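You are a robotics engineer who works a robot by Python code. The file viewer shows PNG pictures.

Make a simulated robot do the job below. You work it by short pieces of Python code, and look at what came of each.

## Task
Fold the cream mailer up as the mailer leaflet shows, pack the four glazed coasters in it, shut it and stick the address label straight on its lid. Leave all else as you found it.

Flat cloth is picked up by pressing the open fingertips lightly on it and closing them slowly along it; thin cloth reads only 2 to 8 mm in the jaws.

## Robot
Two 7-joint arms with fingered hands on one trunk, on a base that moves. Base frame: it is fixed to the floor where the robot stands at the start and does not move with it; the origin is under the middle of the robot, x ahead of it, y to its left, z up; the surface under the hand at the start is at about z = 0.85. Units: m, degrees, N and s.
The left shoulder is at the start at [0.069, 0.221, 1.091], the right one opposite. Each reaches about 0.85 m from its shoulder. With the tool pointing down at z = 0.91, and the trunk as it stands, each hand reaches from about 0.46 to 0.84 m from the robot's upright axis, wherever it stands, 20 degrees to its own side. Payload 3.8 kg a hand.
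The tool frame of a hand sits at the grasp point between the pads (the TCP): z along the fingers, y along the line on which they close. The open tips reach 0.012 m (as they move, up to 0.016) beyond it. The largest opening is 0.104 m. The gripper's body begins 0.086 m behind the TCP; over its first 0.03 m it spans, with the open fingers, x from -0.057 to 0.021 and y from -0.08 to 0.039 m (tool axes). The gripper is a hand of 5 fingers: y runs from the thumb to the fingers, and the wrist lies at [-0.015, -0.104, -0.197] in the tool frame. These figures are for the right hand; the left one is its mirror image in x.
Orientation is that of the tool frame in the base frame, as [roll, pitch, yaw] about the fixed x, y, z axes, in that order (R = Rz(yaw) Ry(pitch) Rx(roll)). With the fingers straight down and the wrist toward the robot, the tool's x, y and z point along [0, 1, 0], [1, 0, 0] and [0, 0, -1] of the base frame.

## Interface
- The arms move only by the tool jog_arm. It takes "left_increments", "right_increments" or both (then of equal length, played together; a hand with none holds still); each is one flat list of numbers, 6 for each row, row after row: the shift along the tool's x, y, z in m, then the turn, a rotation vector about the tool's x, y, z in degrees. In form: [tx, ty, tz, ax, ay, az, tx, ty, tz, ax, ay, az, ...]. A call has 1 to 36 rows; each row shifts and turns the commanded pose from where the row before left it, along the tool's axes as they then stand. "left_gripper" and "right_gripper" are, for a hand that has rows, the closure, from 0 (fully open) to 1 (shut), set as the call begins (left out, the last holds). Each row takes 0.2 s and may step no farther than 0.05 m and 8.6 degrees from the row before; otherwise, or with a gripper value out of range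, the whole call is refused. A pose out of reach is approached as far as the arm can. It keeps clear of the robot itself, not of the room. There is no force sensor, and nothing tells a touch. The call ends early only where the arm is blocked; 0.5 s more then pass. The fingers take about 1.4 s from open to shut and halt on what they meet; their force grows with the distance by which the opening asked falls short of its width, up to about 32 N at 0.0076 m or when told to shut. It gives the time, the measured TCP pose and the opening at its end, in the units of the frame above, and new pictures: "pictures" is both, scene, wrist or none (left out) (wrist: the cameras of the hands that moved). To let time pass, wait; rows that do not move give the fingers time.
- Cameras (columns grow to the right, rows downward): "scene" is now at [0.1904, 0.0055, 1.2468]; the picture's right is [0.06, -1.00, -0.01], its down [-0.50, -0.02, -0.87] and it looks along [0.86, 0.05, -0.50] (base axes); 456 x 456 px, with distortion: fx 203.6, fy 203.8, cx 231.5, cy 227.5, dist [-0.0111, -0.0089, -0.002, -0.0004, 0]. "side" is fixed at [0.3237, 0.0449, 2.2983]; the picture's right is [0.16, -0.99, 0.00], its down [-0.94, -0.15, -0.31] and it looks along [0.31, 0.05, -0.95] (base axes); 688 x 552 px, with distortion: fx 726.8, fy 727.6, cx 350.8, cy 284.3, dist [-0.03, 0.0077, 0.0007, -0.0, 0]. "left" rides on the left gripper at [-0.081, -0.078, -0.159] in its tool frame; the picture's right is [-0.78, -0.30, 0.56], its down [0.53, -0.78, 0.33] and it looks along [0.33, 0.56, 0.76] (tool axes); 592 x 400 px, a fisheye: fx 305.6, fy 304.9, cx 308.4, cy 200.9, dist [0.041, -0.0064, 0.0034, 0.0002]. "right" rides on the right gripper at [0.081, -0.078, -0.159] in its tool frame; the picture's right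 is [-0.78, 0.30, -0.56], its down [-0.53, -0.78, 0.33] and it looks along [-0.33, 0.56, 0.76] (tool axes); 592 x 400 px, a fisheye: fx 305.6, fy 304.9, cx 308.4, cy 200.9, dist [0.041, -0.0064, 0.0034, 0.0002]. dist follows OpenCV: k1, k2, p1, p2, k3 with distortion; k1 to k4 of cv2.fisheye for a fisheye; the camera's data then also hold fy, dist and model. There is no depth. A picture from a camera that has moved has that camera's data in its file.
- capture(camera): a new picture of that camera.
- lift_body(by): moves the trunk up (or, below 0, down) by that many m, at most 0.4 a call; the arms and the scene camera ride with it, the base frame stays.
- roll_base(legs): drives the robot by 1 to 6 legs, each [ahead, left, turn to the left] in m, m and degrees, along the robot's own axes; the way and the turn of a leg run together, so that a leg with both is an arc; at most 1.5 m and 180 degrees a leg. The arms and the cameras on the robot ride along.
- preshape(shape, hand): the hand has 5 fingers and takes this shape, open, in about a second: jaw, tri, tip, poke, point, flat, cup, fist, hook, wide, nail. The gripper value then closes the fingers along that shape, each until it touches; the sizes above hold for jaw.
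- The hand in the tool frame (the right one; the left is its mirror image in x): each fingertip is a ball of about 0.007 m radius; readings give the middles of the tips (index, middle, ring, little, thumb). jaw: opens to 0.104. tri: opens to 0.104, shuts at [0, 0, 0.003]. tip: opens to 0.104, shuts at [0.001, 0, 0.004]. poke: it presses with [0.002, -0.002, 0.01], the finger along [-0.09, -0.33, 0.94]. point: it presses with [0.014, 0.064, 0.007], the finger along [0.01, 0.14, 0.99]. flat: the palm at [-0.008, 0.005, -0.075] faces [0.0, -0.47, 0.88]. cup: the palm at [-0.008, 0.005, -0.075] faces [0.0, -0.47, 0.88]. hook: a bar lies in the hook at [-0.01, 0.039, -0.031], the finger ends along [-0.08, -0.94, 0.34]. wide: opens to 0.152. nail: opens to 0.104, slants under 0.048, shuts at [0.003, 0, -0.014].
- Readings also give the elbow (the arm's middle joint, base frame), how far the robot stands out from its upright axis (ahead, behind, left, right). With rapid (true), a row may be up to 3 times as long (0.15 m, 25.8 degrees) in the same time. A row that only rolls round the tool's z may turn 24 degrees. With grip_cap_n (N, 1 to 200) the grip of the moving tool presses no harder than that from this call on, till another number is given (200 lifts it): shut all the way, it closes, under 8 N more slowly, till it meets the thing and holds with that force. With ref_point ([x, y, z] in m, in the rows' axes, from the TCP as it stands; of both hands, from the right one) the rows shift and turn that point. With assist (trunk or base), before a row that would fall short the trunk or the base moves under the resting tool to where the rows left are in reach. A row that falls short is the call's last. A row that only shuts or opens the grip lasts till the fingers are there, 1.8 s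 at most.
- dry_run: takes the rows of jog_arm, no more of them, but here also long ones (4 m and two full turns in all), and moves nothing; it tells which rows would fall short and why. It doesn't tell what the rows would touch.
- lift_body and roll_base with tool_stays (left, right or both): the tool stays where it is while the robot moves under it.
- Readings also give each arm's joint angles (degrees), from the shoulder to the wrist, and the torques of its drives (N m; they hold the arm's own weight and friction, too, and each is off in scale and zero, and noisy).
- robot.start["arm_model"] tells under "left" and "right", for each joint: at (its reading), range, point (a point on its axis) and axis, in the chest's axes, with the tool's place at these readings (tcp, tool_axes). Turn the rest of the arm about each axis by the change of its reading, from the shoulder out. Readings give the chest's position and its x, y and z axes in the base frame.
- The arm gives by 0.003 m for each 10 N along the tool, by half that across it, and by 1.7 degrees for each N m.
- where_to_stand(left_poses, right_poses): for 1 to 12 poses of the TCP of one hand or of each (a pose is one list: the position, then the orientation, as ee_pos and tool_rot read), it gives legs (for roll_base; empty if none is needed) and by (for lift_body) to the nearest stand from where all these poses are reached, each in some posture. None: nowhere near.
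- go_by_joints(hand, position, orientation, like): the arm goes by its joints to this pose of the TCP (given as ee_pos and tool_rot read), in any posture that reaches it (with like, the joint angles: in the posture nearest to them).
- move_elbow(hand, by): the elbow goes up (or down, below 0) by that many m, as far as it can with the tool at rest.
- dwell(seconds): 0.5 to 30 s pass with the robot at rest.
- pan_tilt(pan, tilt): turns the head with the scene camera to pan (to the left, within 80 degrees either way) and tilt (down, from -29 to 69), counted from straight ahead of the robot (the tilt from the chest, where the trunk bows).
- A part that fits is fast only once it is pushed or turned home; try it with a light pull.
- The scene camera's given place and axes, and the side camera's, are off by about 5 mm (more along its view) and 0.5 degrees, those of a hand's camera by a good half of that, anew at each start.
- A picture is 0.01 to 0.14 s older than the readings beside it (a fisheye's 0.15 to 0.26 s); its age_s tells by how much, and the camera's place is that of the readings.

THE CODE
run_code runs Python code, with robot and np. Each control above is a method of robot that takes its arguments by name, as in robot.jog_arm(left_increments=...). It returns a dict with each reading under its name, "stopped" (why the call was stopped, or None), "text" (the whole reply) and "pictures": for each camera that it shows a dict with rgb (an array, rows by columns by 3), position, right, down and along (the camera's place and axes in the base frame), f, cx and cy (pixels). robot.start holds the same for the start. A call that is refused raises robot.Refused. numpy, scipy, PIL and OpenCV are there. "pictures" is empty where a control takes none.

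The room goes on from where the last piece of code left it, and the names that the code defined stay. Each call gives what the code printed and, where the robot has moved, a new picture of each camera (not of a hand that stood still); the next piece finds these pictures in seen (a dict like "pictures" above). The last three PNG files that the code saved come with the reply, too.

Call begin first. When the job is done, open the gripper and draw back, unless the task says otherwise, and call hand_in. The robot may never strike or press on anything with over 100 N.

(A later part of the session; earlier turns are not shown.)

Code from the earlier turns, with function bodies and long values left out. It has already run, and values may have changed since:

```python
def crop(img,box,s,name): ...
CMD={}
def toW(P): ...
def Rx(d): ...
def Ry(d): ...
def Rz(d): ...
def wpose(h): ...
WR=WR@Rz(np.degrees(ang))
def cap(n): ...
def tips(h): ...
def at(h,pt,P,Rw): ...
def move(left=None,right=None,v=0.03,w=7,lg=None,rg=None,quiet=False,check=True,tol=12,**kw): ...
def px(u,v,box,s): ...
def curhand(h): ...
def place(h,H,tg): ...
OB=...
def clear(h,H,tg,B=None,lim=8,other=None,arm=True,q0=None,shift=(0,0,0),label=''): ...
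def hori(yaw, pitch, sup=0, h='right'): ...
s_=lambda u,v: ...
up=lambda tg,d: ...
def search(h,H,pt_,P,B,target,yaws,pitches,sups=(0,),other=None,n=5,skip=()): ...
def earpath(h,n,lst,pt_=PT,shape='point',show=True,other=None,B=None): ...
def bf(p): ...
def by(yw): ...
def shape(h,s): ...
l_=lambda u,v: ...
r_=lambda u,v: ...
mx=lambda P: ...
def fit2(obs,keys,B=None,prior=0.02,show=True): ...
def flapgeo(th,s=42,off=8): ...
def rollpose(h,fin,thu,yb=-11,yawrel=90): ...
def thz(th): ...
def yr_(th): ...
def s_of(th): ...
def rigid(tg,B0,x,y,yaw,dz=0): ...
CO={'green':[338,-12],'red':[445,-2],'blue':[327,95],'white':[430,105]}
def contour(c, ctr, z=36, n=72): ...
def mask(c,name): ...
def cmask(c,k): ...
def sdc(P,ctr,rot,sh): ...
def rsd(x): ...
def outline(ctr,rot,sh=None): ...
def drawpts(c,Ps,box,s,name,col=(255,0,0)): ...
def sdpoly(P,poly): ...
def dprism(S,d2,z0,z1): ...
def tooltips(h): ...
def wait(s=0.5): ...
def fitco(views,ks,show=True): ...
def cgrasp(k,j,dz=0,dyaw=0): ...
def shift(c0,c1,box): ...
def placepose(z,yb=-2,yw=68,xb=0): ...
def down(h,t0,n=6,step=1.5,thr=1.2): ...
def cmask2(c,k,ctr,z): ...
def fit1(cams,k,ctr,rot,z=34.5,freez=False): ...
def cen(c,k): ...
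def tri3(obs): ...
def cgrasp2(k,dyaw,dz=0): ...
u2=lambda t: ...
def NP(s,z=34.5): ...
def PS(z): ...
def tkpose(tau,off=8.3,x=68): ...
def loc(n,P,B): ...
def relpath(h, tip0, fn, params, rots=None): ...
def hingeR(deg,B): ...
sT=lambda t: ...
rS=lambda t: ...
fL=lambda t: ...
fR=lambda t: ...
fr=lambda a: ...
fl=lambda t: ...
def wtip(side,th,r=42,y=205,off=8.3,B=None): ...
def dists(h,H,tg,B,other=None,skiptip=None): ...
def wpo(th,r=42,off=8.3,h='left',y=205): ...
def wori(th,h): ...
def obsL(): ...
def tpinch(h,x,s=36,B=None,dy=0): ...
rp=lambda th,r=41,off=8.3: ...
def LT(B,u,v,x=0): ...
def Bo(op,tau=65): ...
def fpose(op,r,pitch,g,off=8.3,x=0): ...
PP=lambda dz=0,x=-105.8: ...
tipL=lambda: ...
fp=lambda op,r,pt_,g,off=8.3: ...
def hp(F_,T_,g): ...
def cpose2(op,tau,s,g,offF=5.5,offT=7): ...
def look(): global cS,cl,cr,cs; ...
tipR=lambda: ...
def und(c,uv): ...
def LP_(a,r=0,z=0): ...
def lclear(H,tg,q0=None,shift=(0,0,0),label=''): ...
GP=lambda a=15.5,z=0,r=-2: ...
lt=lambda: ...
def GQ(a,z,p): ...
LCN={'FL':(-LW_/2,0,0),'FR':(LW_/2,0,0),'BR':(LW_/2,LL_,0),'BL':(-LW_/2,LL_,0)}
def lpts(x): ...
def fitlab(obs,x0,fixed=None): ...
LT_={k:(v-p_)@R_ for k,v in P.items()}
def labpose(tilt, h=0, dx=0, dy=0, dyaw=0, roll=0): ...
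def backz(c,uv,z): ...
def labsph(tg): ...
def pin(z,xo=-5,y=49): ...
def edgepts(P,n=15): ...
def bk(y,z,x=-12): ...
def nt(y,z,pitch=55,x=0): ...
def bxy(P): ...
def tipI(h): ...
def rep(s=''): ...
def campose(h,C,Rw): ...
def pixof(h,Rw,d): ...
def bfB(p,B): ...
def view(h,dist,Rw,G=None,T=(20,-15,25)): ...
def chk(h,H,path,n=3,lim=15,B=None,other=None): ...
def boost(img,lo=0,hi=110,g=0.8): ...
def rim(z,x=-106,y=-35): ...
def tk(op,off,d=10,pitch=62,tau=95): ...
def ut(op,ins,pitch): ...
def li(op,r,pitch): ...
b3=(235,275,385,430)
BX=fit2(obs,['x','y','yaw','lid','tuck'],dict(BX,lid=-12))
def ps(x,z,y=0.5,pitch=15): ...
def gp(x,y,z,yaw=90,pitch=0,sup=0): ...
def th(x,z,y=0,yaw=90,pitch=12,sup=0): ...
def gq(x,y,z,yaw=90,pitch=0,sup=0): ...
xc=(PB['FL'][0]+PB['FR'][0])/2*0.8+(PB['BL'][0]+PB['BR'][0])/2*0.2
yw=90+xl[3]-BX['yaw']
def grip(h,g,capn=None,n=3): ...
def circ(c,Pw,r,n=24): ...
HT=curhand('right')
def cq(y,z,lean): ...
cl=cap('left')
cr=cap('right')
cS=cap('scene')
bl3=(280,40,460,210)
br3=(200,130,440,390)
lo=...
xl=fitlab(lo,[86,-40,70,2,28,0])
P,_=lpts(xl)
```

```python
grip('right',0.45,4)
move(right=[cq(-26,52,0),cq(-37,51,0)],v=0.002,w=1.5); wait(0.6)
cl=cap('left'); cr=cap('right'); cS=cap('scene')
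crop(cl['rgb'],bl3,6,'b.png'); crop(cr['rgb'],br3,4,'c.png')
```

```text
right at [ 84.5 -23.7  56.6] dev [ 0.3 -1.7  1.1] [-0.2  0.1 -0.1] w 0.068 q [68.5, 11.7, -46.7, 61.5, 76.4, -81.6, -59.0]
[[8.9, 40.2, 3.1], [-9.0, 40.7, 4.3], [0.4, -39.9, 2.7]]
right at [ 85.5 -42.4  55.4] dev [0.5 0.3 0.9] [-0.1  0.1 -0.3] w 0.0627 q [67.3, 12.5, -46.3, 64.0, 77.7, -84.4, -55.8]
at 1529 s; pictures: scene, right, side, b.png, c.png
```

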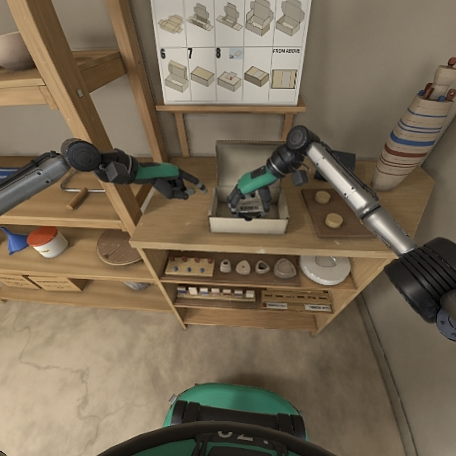

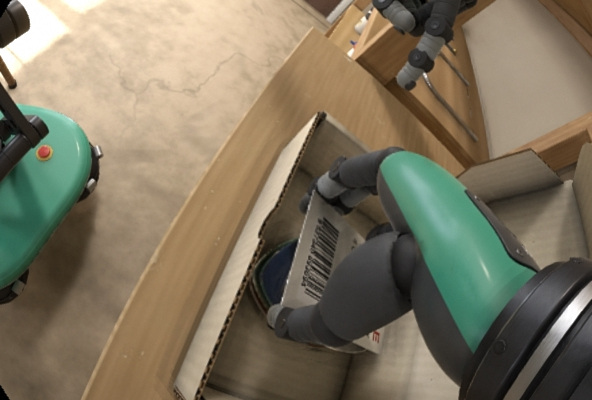

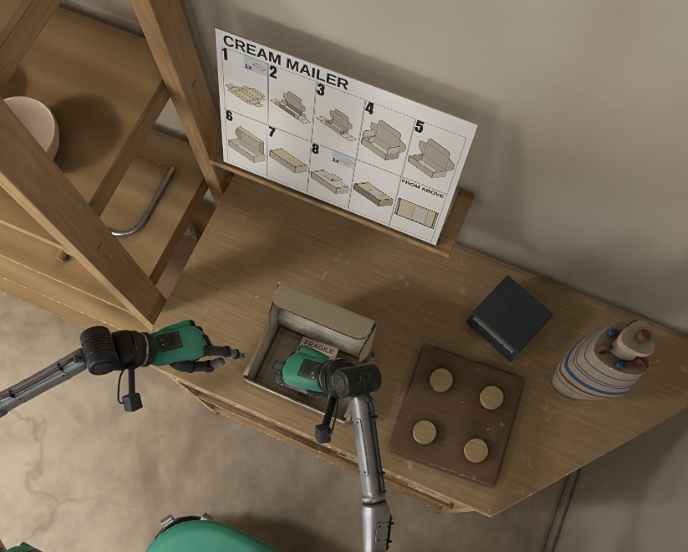

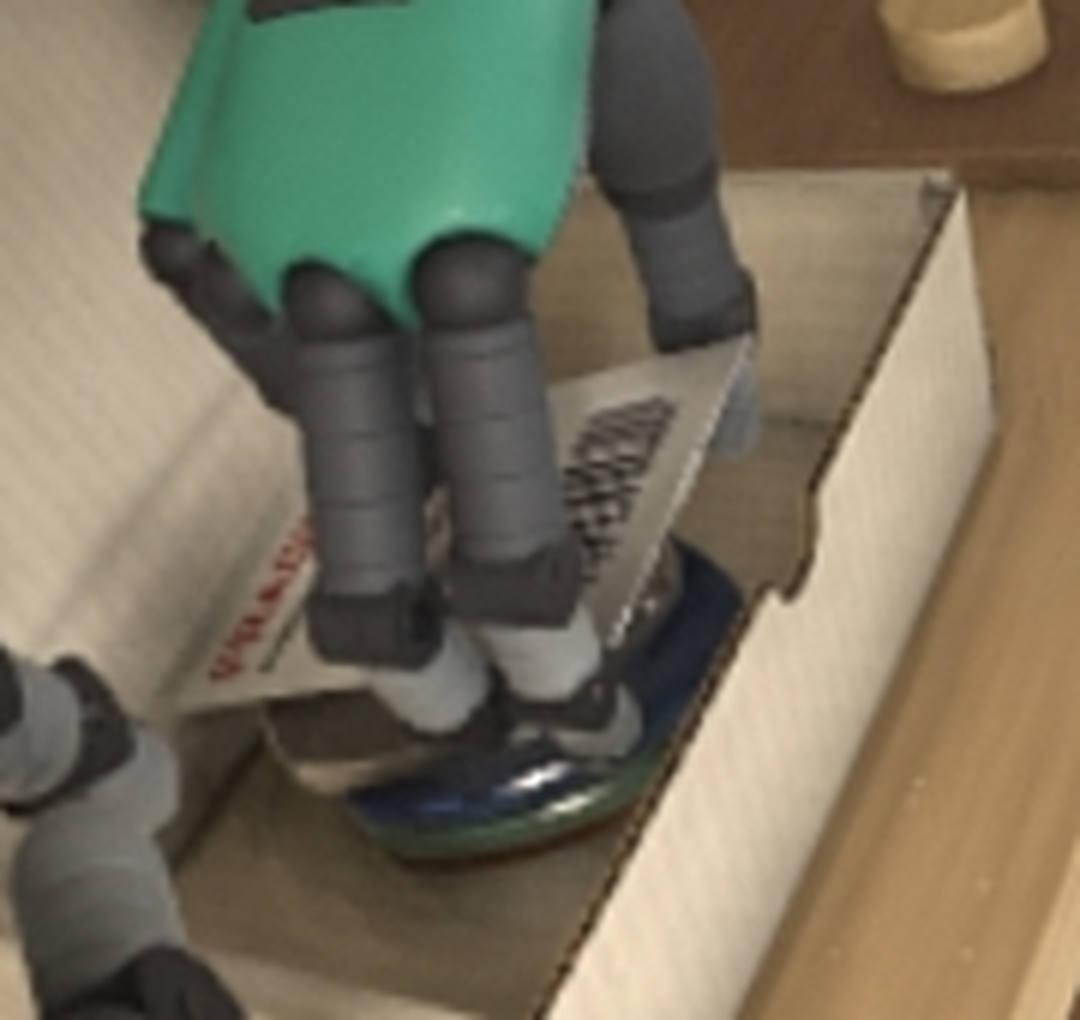

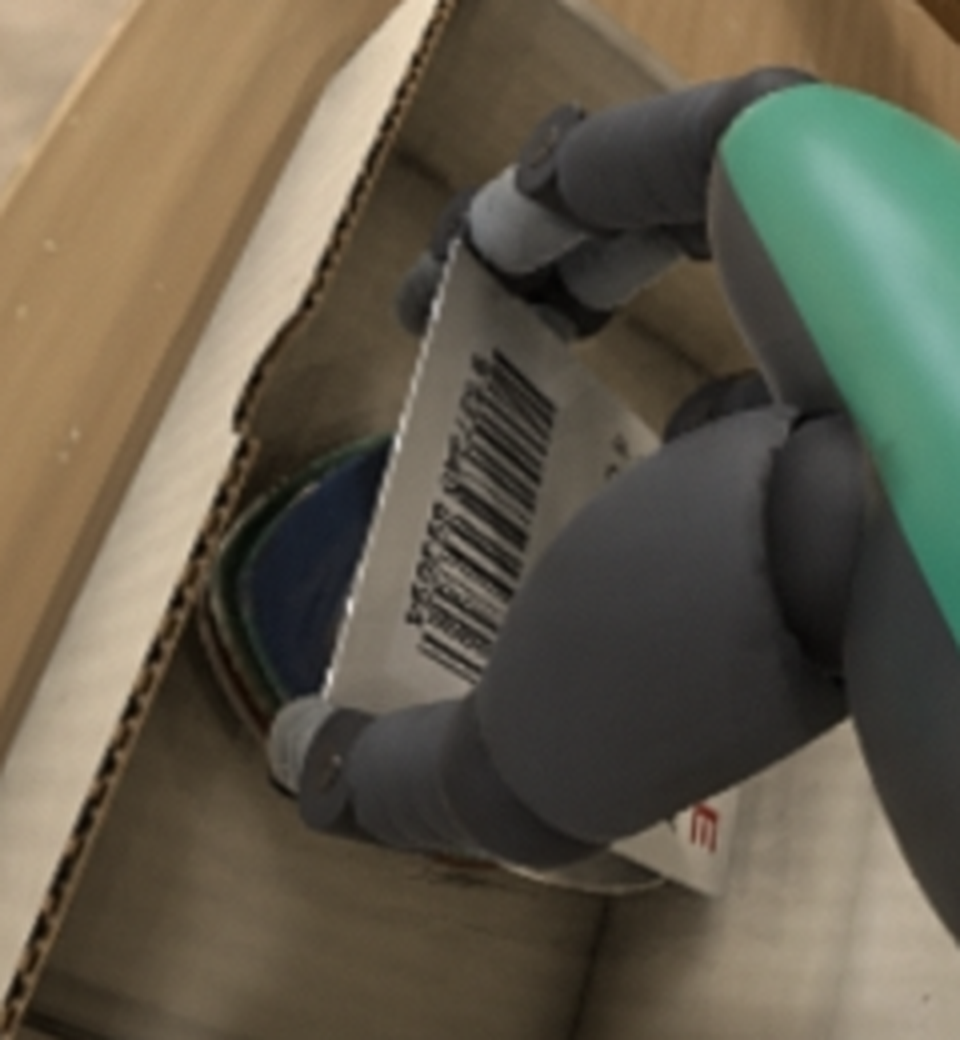

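```python
rep()
```

```text
 L [-113.6  -41.3  130.6] [-0.  -0.3  0.2] R [-34.9 -45.2  51.7] [-0.1 -0.   0.4] [ 8.9 39.   3.7]
at 1529 s; pictures: none, as the robot has not moved
```

```python
cl=cap('left');cr=cap('right');cS=cap('side');cs=cap('scene')
crop(cl['rgb'],bl3,6,'a.png');crop(cr['rgb'],(130,60,500,400),3,'b.png');crop(cS['rgb'],b3,7,'c.png')
print(BX,xl,LCN,xc,yw)
```

```text
{'x': 79.78599115168412, 'y': -5.845615522944935, 'yaw': 2.4484082580668636, 'z': 0, 'rx': 0, 'ry': 0, 'front': 88.75787478501329, 'back': 88.6568770747065, 'lid': -12.768395823168282, 'tuck': 71.95189151147176, 'earFR': 90, 'earBR': 90, 'sideR': 90, 'brR': 90, 'inR': 90, 'wingR': 99.01825509660193, 'earFL': 90, 'earBL': 90, 'sideL': 90, 'brL': 90, 'inL': 90, 'wingL': 97.1241505329985} [ 83.9469 -38.7477  72.448    2.1333  26.6851  -1.1085] {'FL': (-38.25, 0, 0), 'FR': (38.25, 0, 0), 'BR': (38.25, 115.0, 0), 'BL': (-38.25, 115.0, 0)} 4.020000000000002 89.70355519683686
at 1529 s; pictures: a.png, b.png, c.png
```

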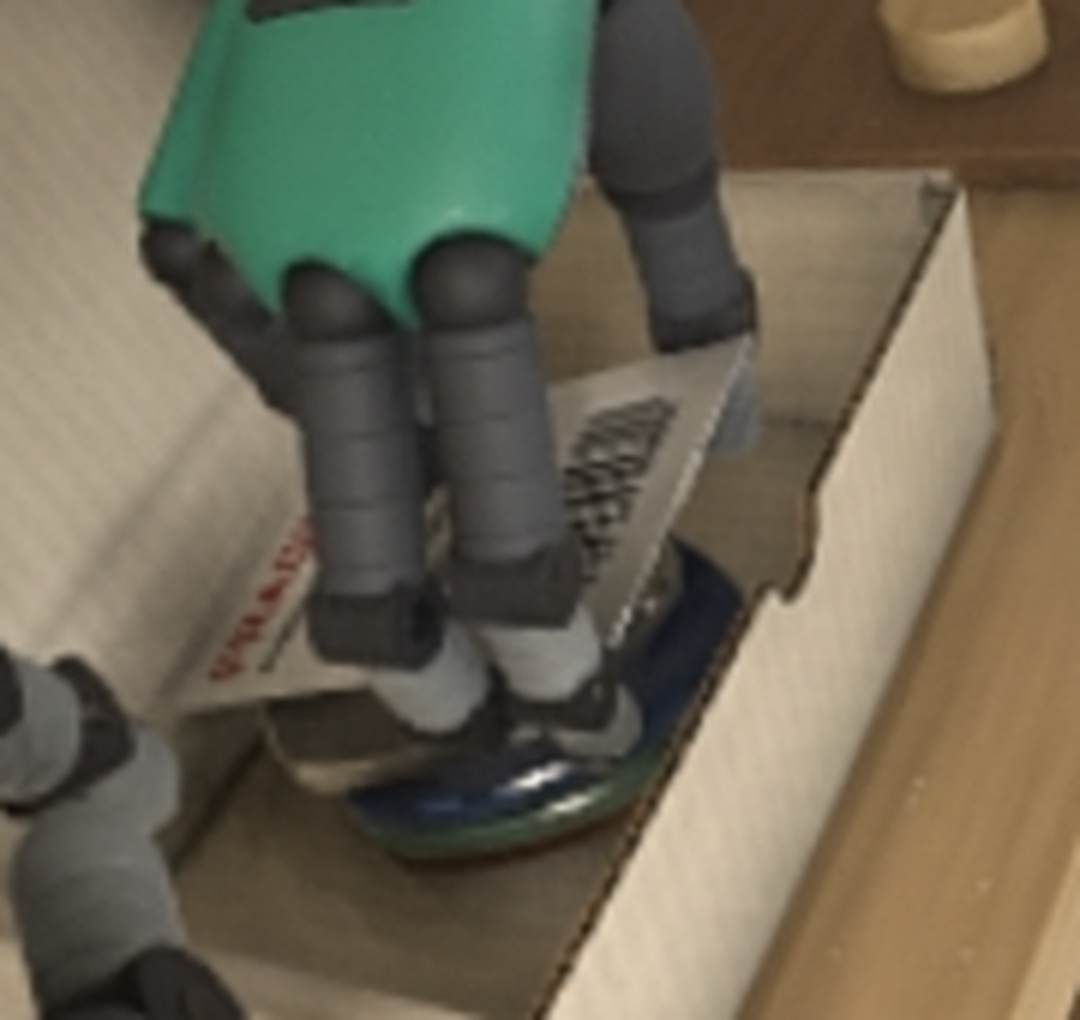

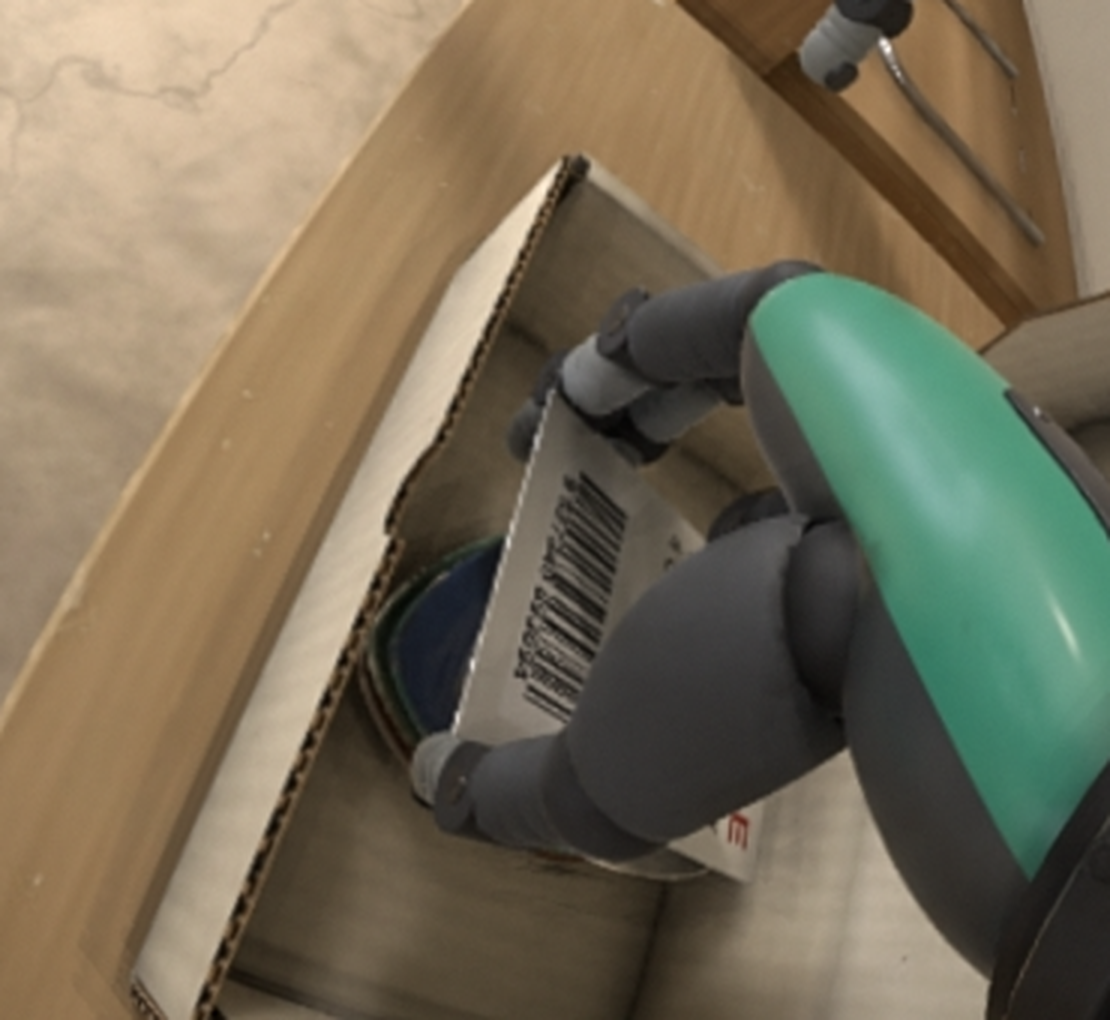

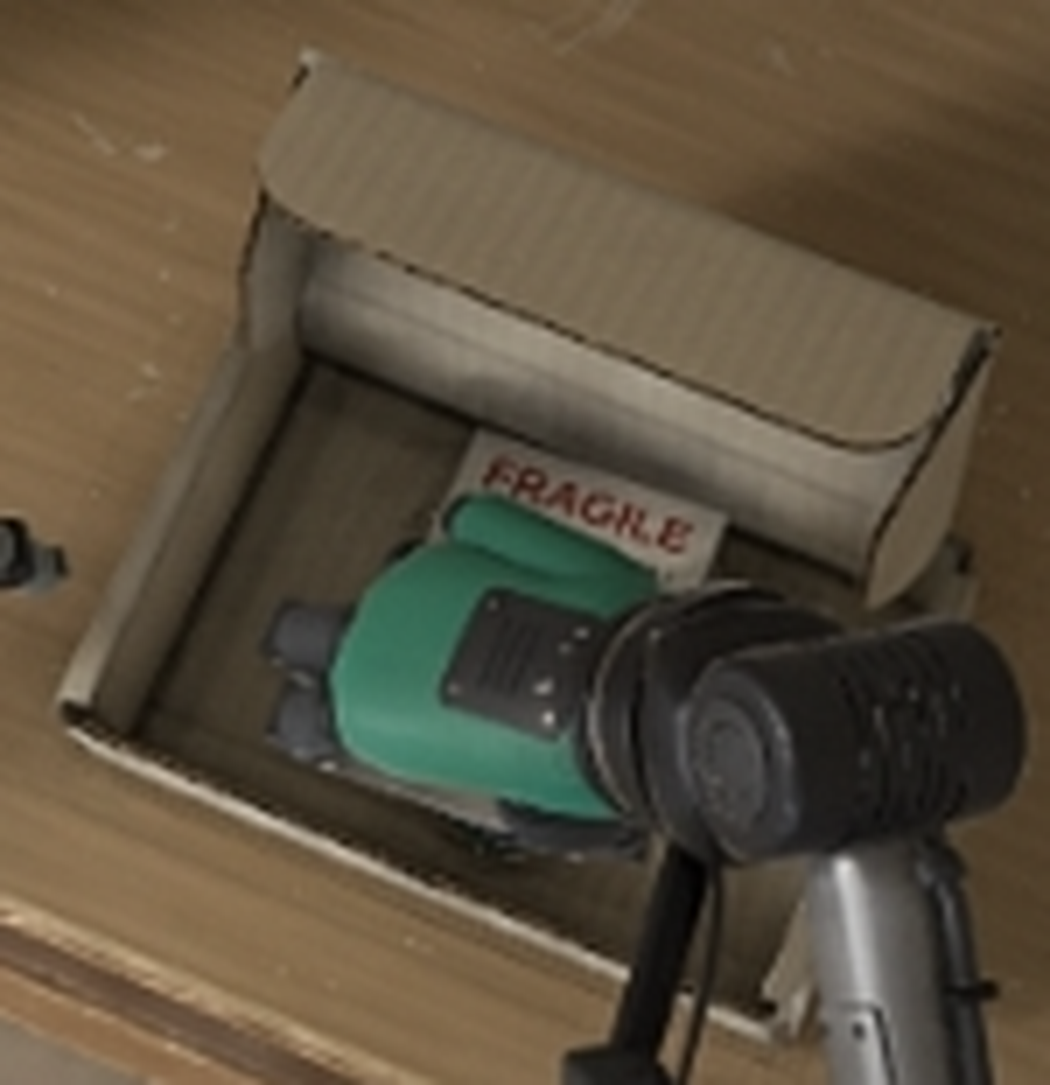

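```python
bR=(130,60,500,400)
obs=[(cl,'FR',px(752,335,bl3,6)),(cl,'FL',px(610,648,bl3,6)),(cl,'BL',px(175,715,bl3,6)),
(cr,'FL',px(555,390,bR,3)),(cr,'FR',px(452,735,bR,3)),(cr,'BR',px(745,880,bR,3)),
(cS,'BL',px(482,428,b3,7)),(cS,'BR',px(728,512,b3,7))]
xl=fitlab(obs,xl)
P,_=lpts(xl)
for k in P: print(k,bxy(P[k]))
print([bxy(t) for t in tips('right')])
```

```text
x,y,z,yaw,tilt,roll [ 86.  -54.4  72.7   4.7  17.2  -2.1] [[-0.9, -0.3], [-0.4, -0.6], [-0.8, 0.7], [-0.9, -0.5], [-0.2, -0.2], [-0.5, 1.0], [-0.5, -0.9], [0.2, -0.5]]
FL [-34.  -50.7  71.3]
FR [ 42.4 -46.8  74. ]
BR [38.  63.  40.1]
BL [-38.4  59.1  37.4]
[array([-34.9, -45.2,  51.7]), array([-33.1, -27.6,  52.2]), array([ 10.4, -11.8, 117. ]), array([ 11. ,  -0.9, 122.3]), array([ 43.2, -37.1,  52.1])]
at 1529 s; pictures: none, as the robot has not moved
```

```python
cl0,cr0=cl,cr
move(right=cq(-38,59,0),v=0.008)
wait(0.5)
cl=cap('left');cr=cap('right');cS=cap('side')
crop(cl['rgb'],bl3,6,'a.png');crop(cr['rgb'],bR,3,'b.png');crop(cS['rgb'],b3,7,'c.png');rep()
```

```text
right at [ 85.5 -43.5  61.5] dev [ 0.4  0.1 -1. ] [-0.1  0.1 -0.3] w 0.0627 q [67.7, 12.6, -46.0, 64.8, 77.8, -85.0, -55.0]
 L [-113.7  -41.3  130.6] [-0.2 -0.4  0.2] R [-35.  -46.3  58. ] [-0.2 -0.1  0.7] [ 8.9 39.   3.7]
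at 1530 s; pictures: scene, right, side, a.png, b.png, c.png
```

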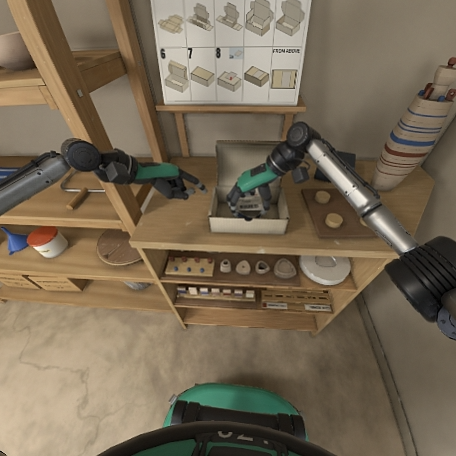

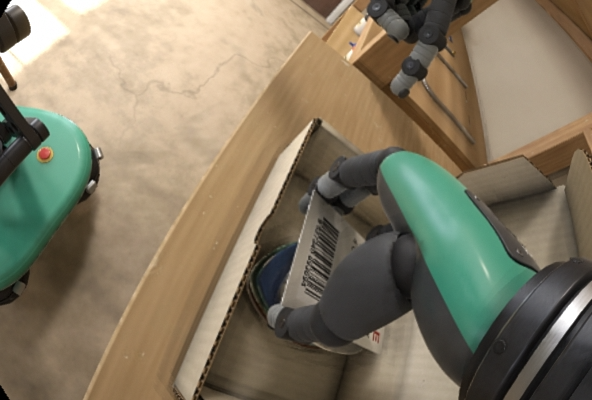

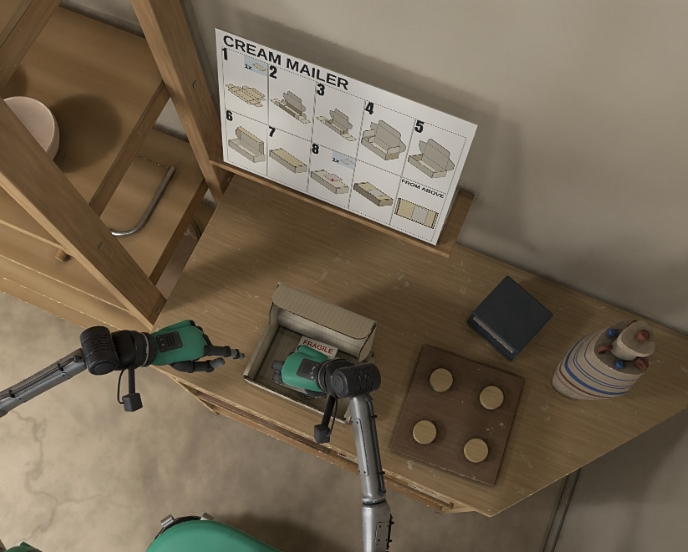

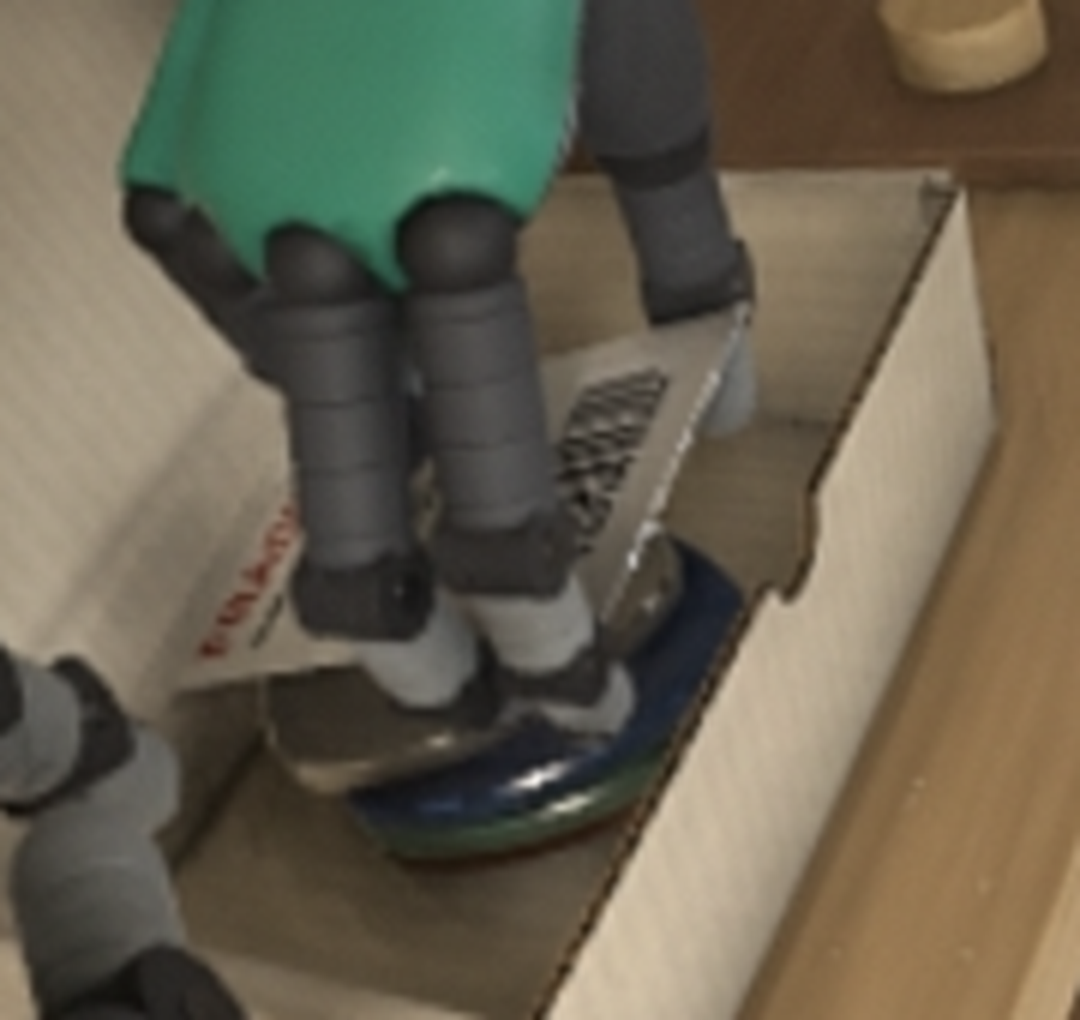

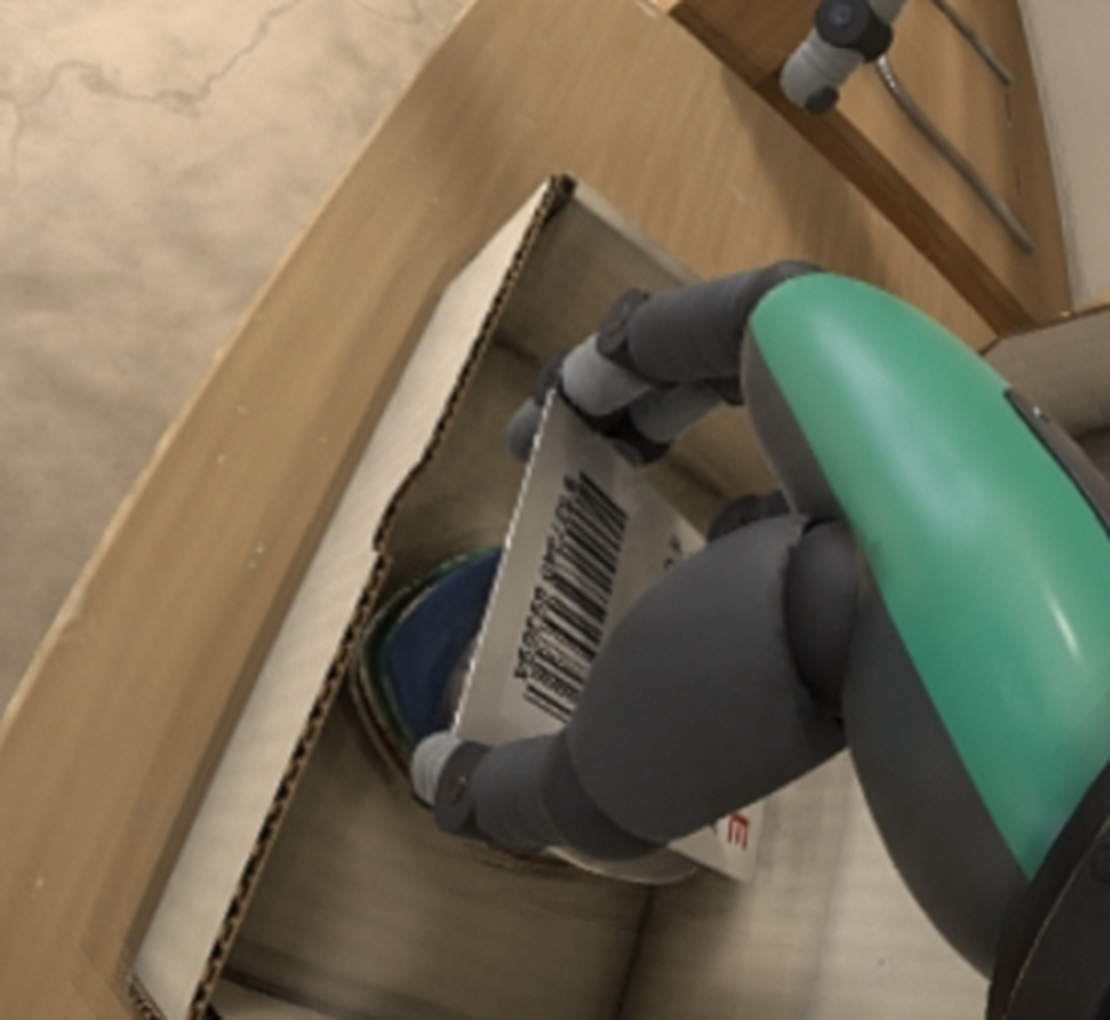

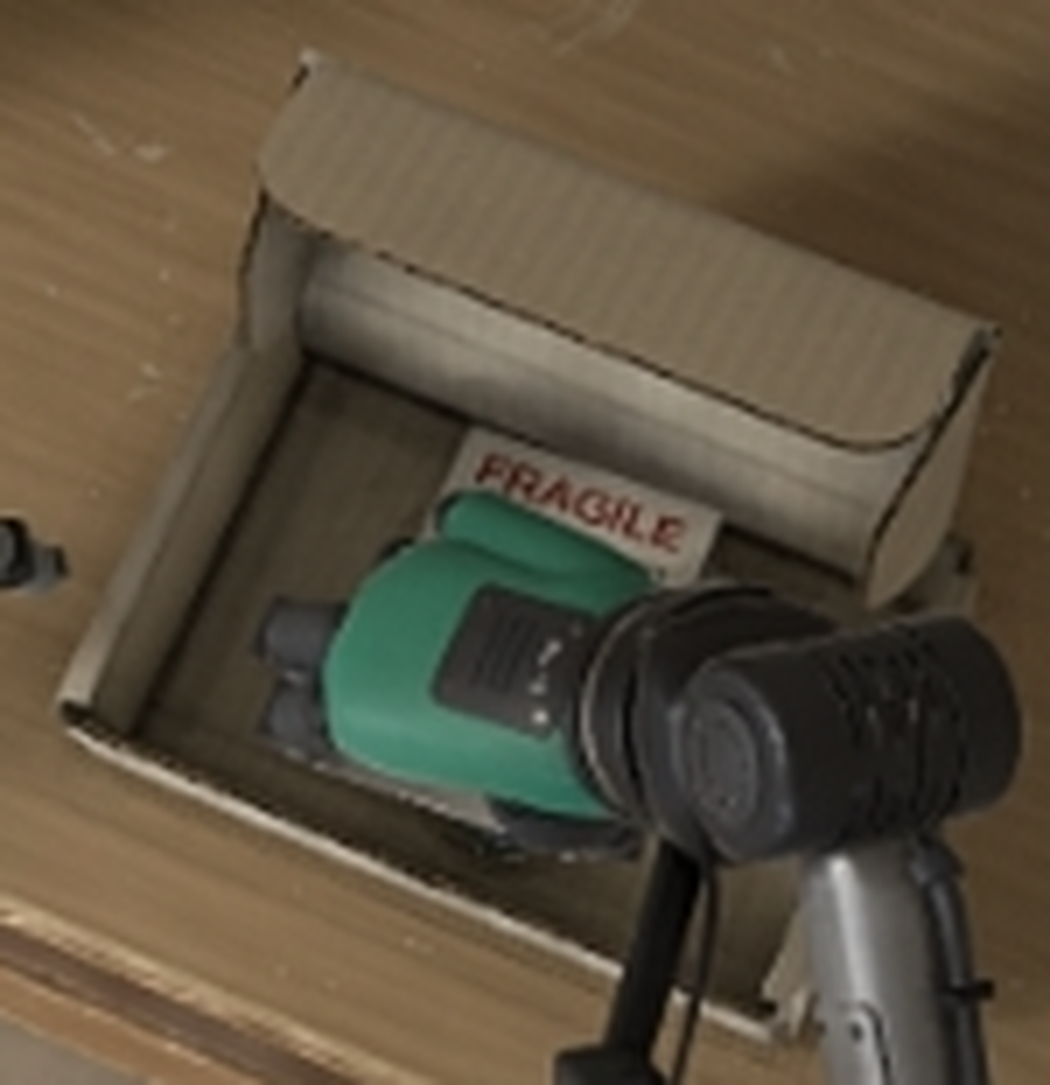

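```python
obs=[(cl,'FR',px(745,302,bl3,6)),(cl,'BL',px(168,693,bl3,6)),
(cr,'FL',px(555,390,bR,3)),(cr,'FR',px(452,735,bR,3)),(cr,'BR',px(745,880,bR,3)),
(cS,'BL',px(474,426,b3,7)),(cS,'BR',px(721,510,b3,7))]
xl=fitlab(obs,xl)
def setLT():
    global LT_
    P,R_=lpts(xl); p,R=wpose('right'); LT_={k:R.T@(P[k]-p) for k in P}
    print({k:np.round(v,1).tolist() for k,v in LT_.items()})
    print('tips in label frame',np.round((tips('right')-xl[:3])@R_,1).tolist())
LT_old=LT_; setLT()
HR=curhand('right')
path=[cq(-39,85,0),cq(-55,105,6),cq(-75,125,17)]
chk('right',HR,path,n=2,lim=10,other=place('left',curhand('left'),CMD['left']))
for tg in path:
    print([bxy(toW(tg[0])+WR.T@tg[1]@LT_[k]).tolist() for k in LT_])
```

```text
x,y,z,yaw,tilt,roll [ 85.  -57.1  80.7   4.8  17.5  -1.9] [[0.4, -0.0], [-1.1, 1.3], [-0.3, -1.0], [0.2, 0.4], [-0.2, 1.5], [-0.8, -0.5], [0.0, 0.1]]
{'FL': [16.0, 39.1, -17.8], 'FR': [11.4, -37.2, -20.4], 'BR': [-98.2, -31.7, 14.0], 'BL': [-93.6, 44.6, 16.6]}
tips in label frame [[-38.4, 13.2, -18.4], [-35.7, 29.8, -12.7], [10.6, 23.7, 51.8], [11.9, 32.4, 60.1], [39.9, 17.8, -19.1]]
 r [85, -44, 76] q[69, 13, -46, 65, 78, -86, -54] 
 r [85, -45, 88] q[70, 13, -45, 66, 78, -87, -53] 
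 r [86, -53, 98] q[68, 15, -45, 73, 77, -86, -51] 
 r [86, -61, 108] q[67, 17, -45, 79, 76, -85, -49] 
 r [86, -71, 118] q[65, 21, -44, 88, 74, -83, -46] 
 r [87, -82, 128] q[63, 23, -44, 96, 71, -81, -45] 
[[-35.5, -54.8, 106.3], [40.9, -50.6, 108.9], [35.9, 59.1, 74.5], [-40.4, 54.8, 71.9]]
[[-35.5, -72.9, 124.5], [40.9, -69.0, 127.6], [35.9, 43.6, 104.8], [-40.4, 39.7, 101.8]]
[[-35.5, -96.3, 140.8], [40.9, -93.0, 144.5], [35.9, 21.8, 143.6], [-40.4, 18.5, 139.9]]
at 1530 s; pictures: none, as the robot has not moved
```

```python
move(right=path,v=0.015,w=4)
wait(0.5)
cl=cap('left');cr=cap('right');cS=cap('side');cs=cap('scene')
crop(cl['rgb'],(200,0,500,240),4,'a.png');crop(cr['rgb'],bR,3,'b.png');crop(cS['rgb'],(225,275,385,450),6,'c.png')
```

```text
right at [ 86.8 -80.4 129. ] dev [0.  1.2 0.7] [-0.1  0.2 -0.3] w 0.0618 q [63.2, 24.0, -45.1, 96.0, 71.4, -80.0, -44.3]
at 1532 s; pictures: scene, right, side, a.png, b.png, c.png
```

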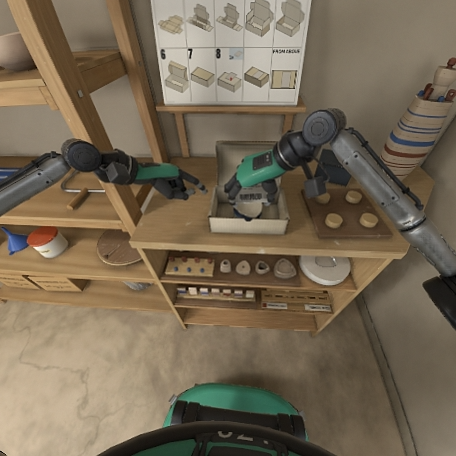

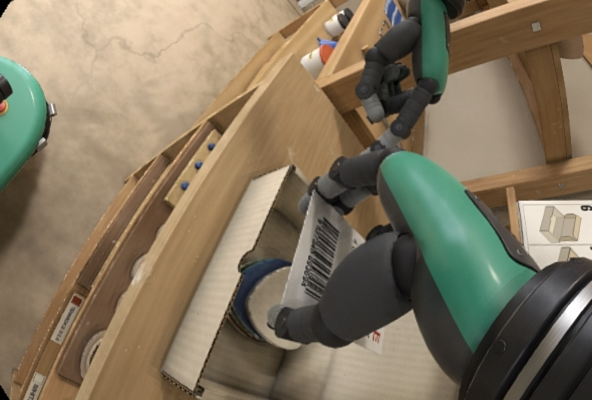

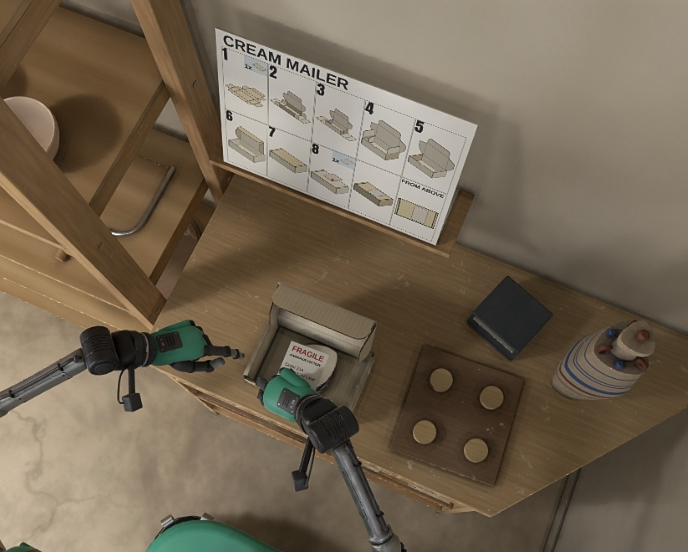

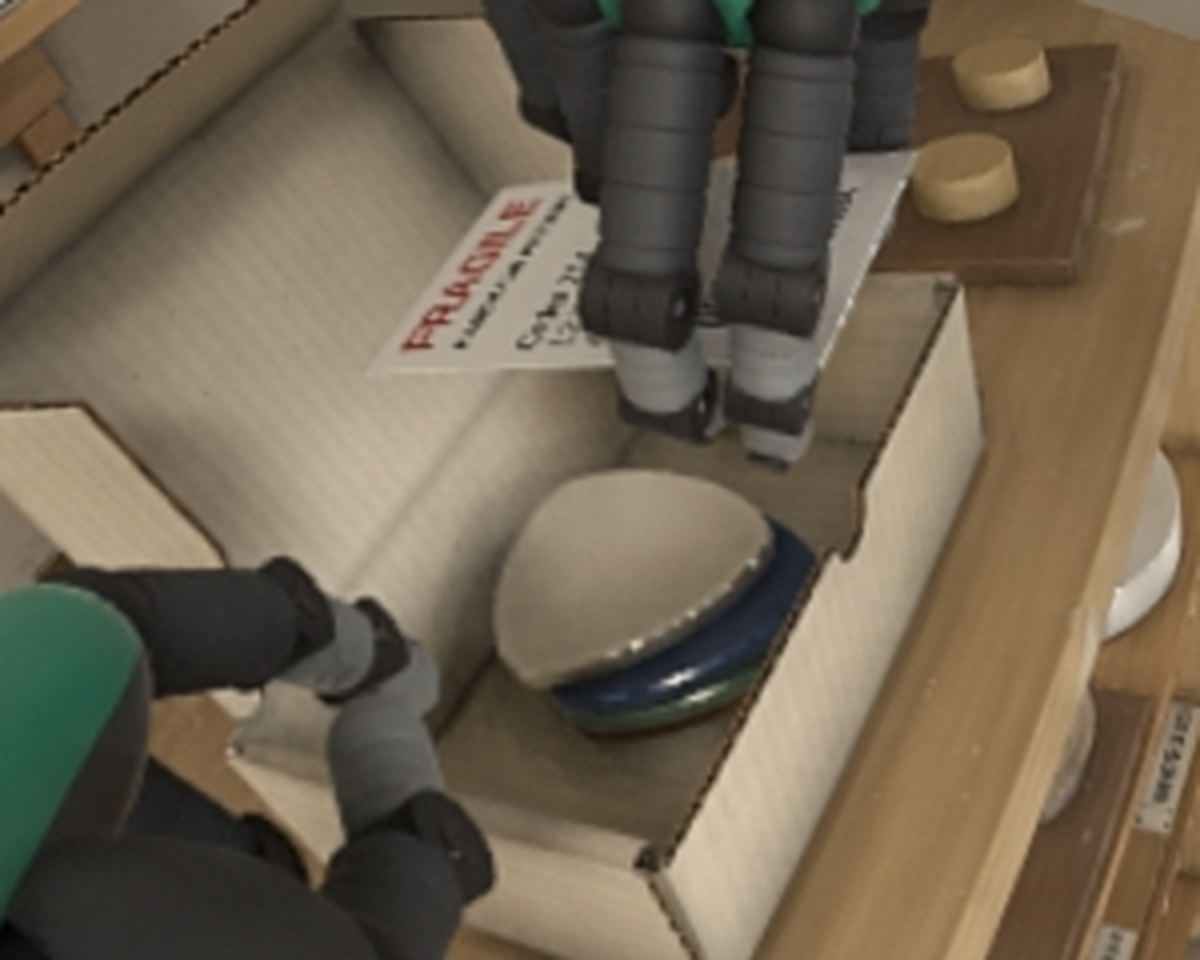

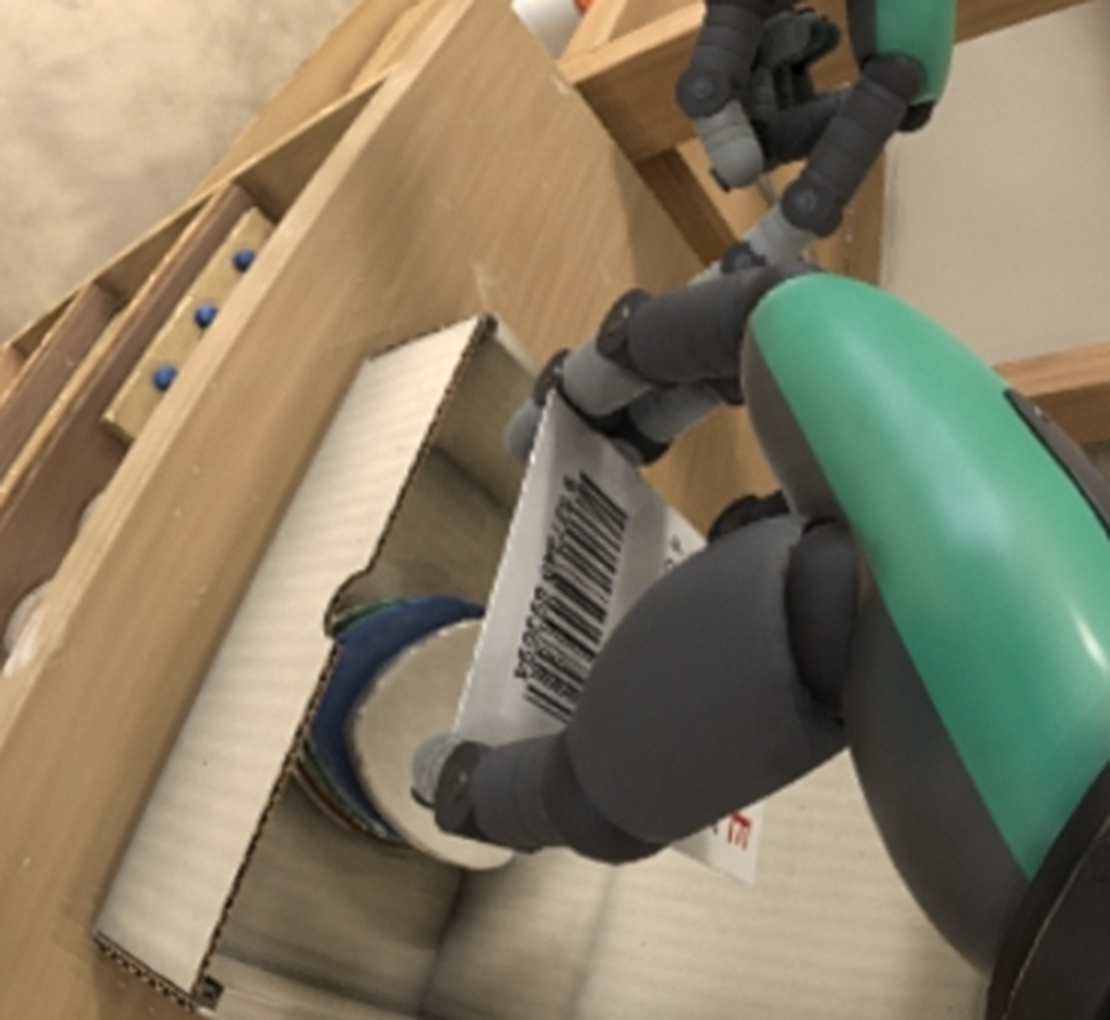

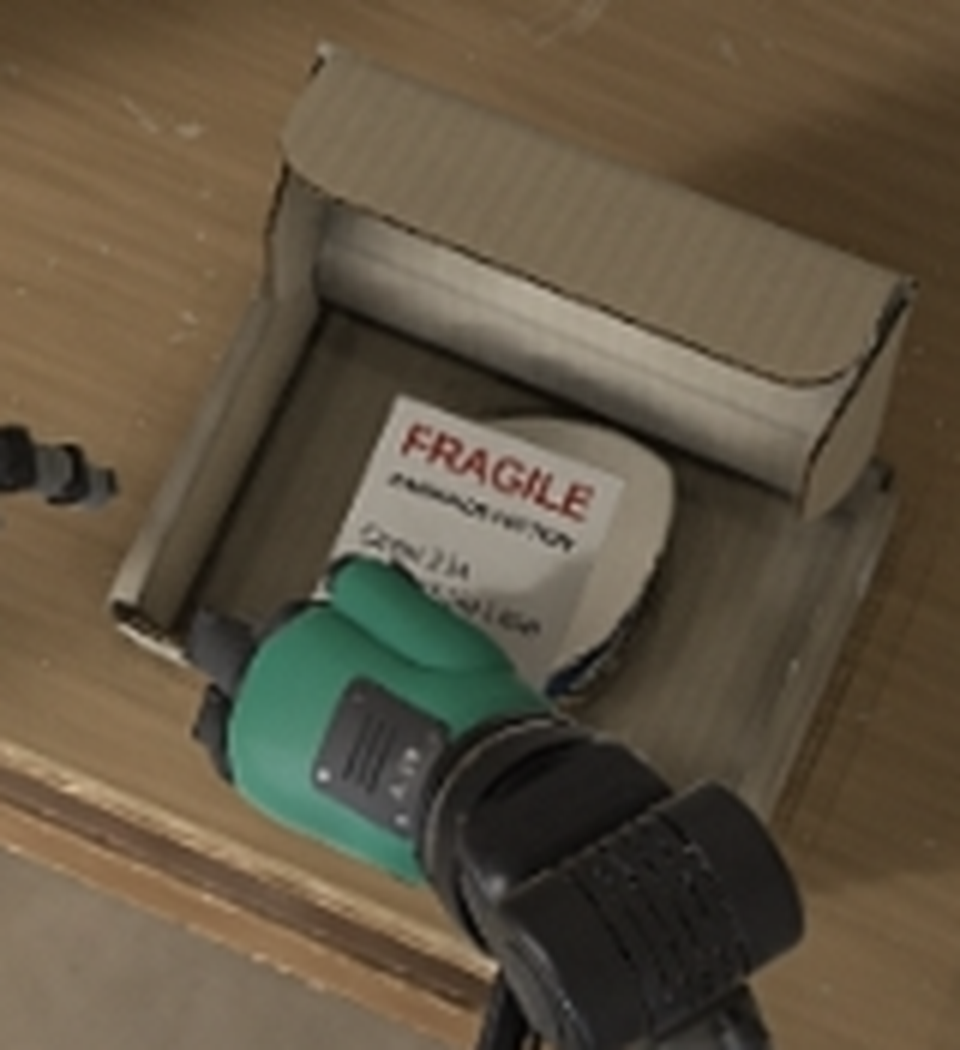

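```python
bl4=(200,0,500,240); b5=(225,275,385,450)
obs=[(cl,'FR',px(915,152,bl4,4)),(cl,'BL',px(368,376,bl4,4)),(cl,'BR',px(505,186,bl4,4)),
(cr,'FL',px(555,390,bR,3)),(cr,'FR',px(452,735,bR,3)),(cr,'BR',px(753,884,bR,3)),
(cS,'BL',px(400,395,b5,6)),(cS,'BR',px(626,474,b5,6))]
xl=fitlab(obs,np.array([86,-100,142,4.8,0,-2.]))
setLT()
def labW(Pn,yaw=0,tilt=0,roll=0,ref='near'):
    ex=LT_['BR']-LT_['BL']; ex/=np.linalg.norm(ex); ey=LT_['BL']-LT_['FL']; ey-=ex*(ex@ey); ey/=np.linalg.norm(ey); M=np.c_[ex,ey,np.cross(ex,ey)]
    Rw=Rz(yaw)@Rx(-tilt)@Ry(roll)@M.T
    p=(LT_['FL']+LT_['FR'])/2 if ref=='near' else (LT_['BL']+LT_['BR'])/2
    return at('right',p,Pn,Rw)
print(OB['table'])
print('left cam',toW(cl['position']),WR.T@np.array(cl['along']),wpose('left'))
tgL=up(CMD['left'],(-170,-130,-20))
HL=curhand('left')
chk('left',HL,[up(CMD['left'],(-60,-110,0)),tgL],n=2)
pk=[labW((40,-165,130)),labW((-105,-165,110)),labW((-105,-163,20)),labW((-105,-163,3))]
chk('right',HR,pk,n=2,other=place('left',HL,tgL))
```

```text
x,y,z,yaw,tilt,roll [ 86.8 -97.7 142.3   4.   -0.2  -3.3] [[0.2, -1.9], [-2.0, -0.3], [-1.3, 0.2], [-1.3, -0.5], [-0.2, -0.5], [-1.6, 0.6], [0.1, -1.3], [0.7, -0.2]]
{'FL': [15.0, 38.7, -15.8], 'FR': [11.0, -37.6, -19.7], 'BR': [-99.3, -33.4, 12.7], 'BL': [-95.2, 42.9, 16.6]}
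tips in label frame [[-39.2, 11.4, -17.0], [-36.6, 28.1, -11.6], [10.7, 23.7, 52.4], [11.9, 32.7, 60.5], [39.1, 16.9, -18.8]]
((-258, -122, -25), (800, 380, 2))
left cam [-115.2588 -203.2479  269.2519] [ 0.3055  0.6469 -0.6987] (array([-81.7654, -90.9312, 116.    ]), array([[-0.7312,  0.6236,  0.2763],
       [ 0.6523,  0.7578,  0.0161],
       [-0.1994,  0.192 , -0.9609]]))
 l [-112, -147, 115] q[51, 81, -47, 121, 98, -43, -5] 
 l [-142, -202, 115] q[52, 98, -54, 130, 113, -34, -17] 
 l [-197, -212, 105] q[57, 105, -63, 125, 130, -35, -37] 
 l [-252, -222, 95] q[61, 108, -70, 119, 140, -40, -52] 
 r [64, -115, 122] q[60, 24, -46, 104, 68, -78, -36] 
 r [40, -148, 117] q[57, 24, -48, 111, 63, -77, -28] 
 r [-32, -148, 107] q[60, 13, -54, 102, 56, -75, -25] 
 r [-105, -148, 97] q[62, 1, -59, 91, 51, -72, -23] 
 r [-105, -147, 52] q[58, 3, -61, 89, 49, -67, -25] 
 r [-105, -146, 7] q[55, 3, -63, 87, 47, -62, -27] TABLE/m 7
 r [-105, -146, -2] q[54, 3, -64, 86, 47, -61, -27] TABLE/m 5
 r [-105, -146, -10] q[54, 3, -64, 85, 46, -60, -28] TABLE/m 5
at 1532 s; pictures: none, as the robot has not moved
```

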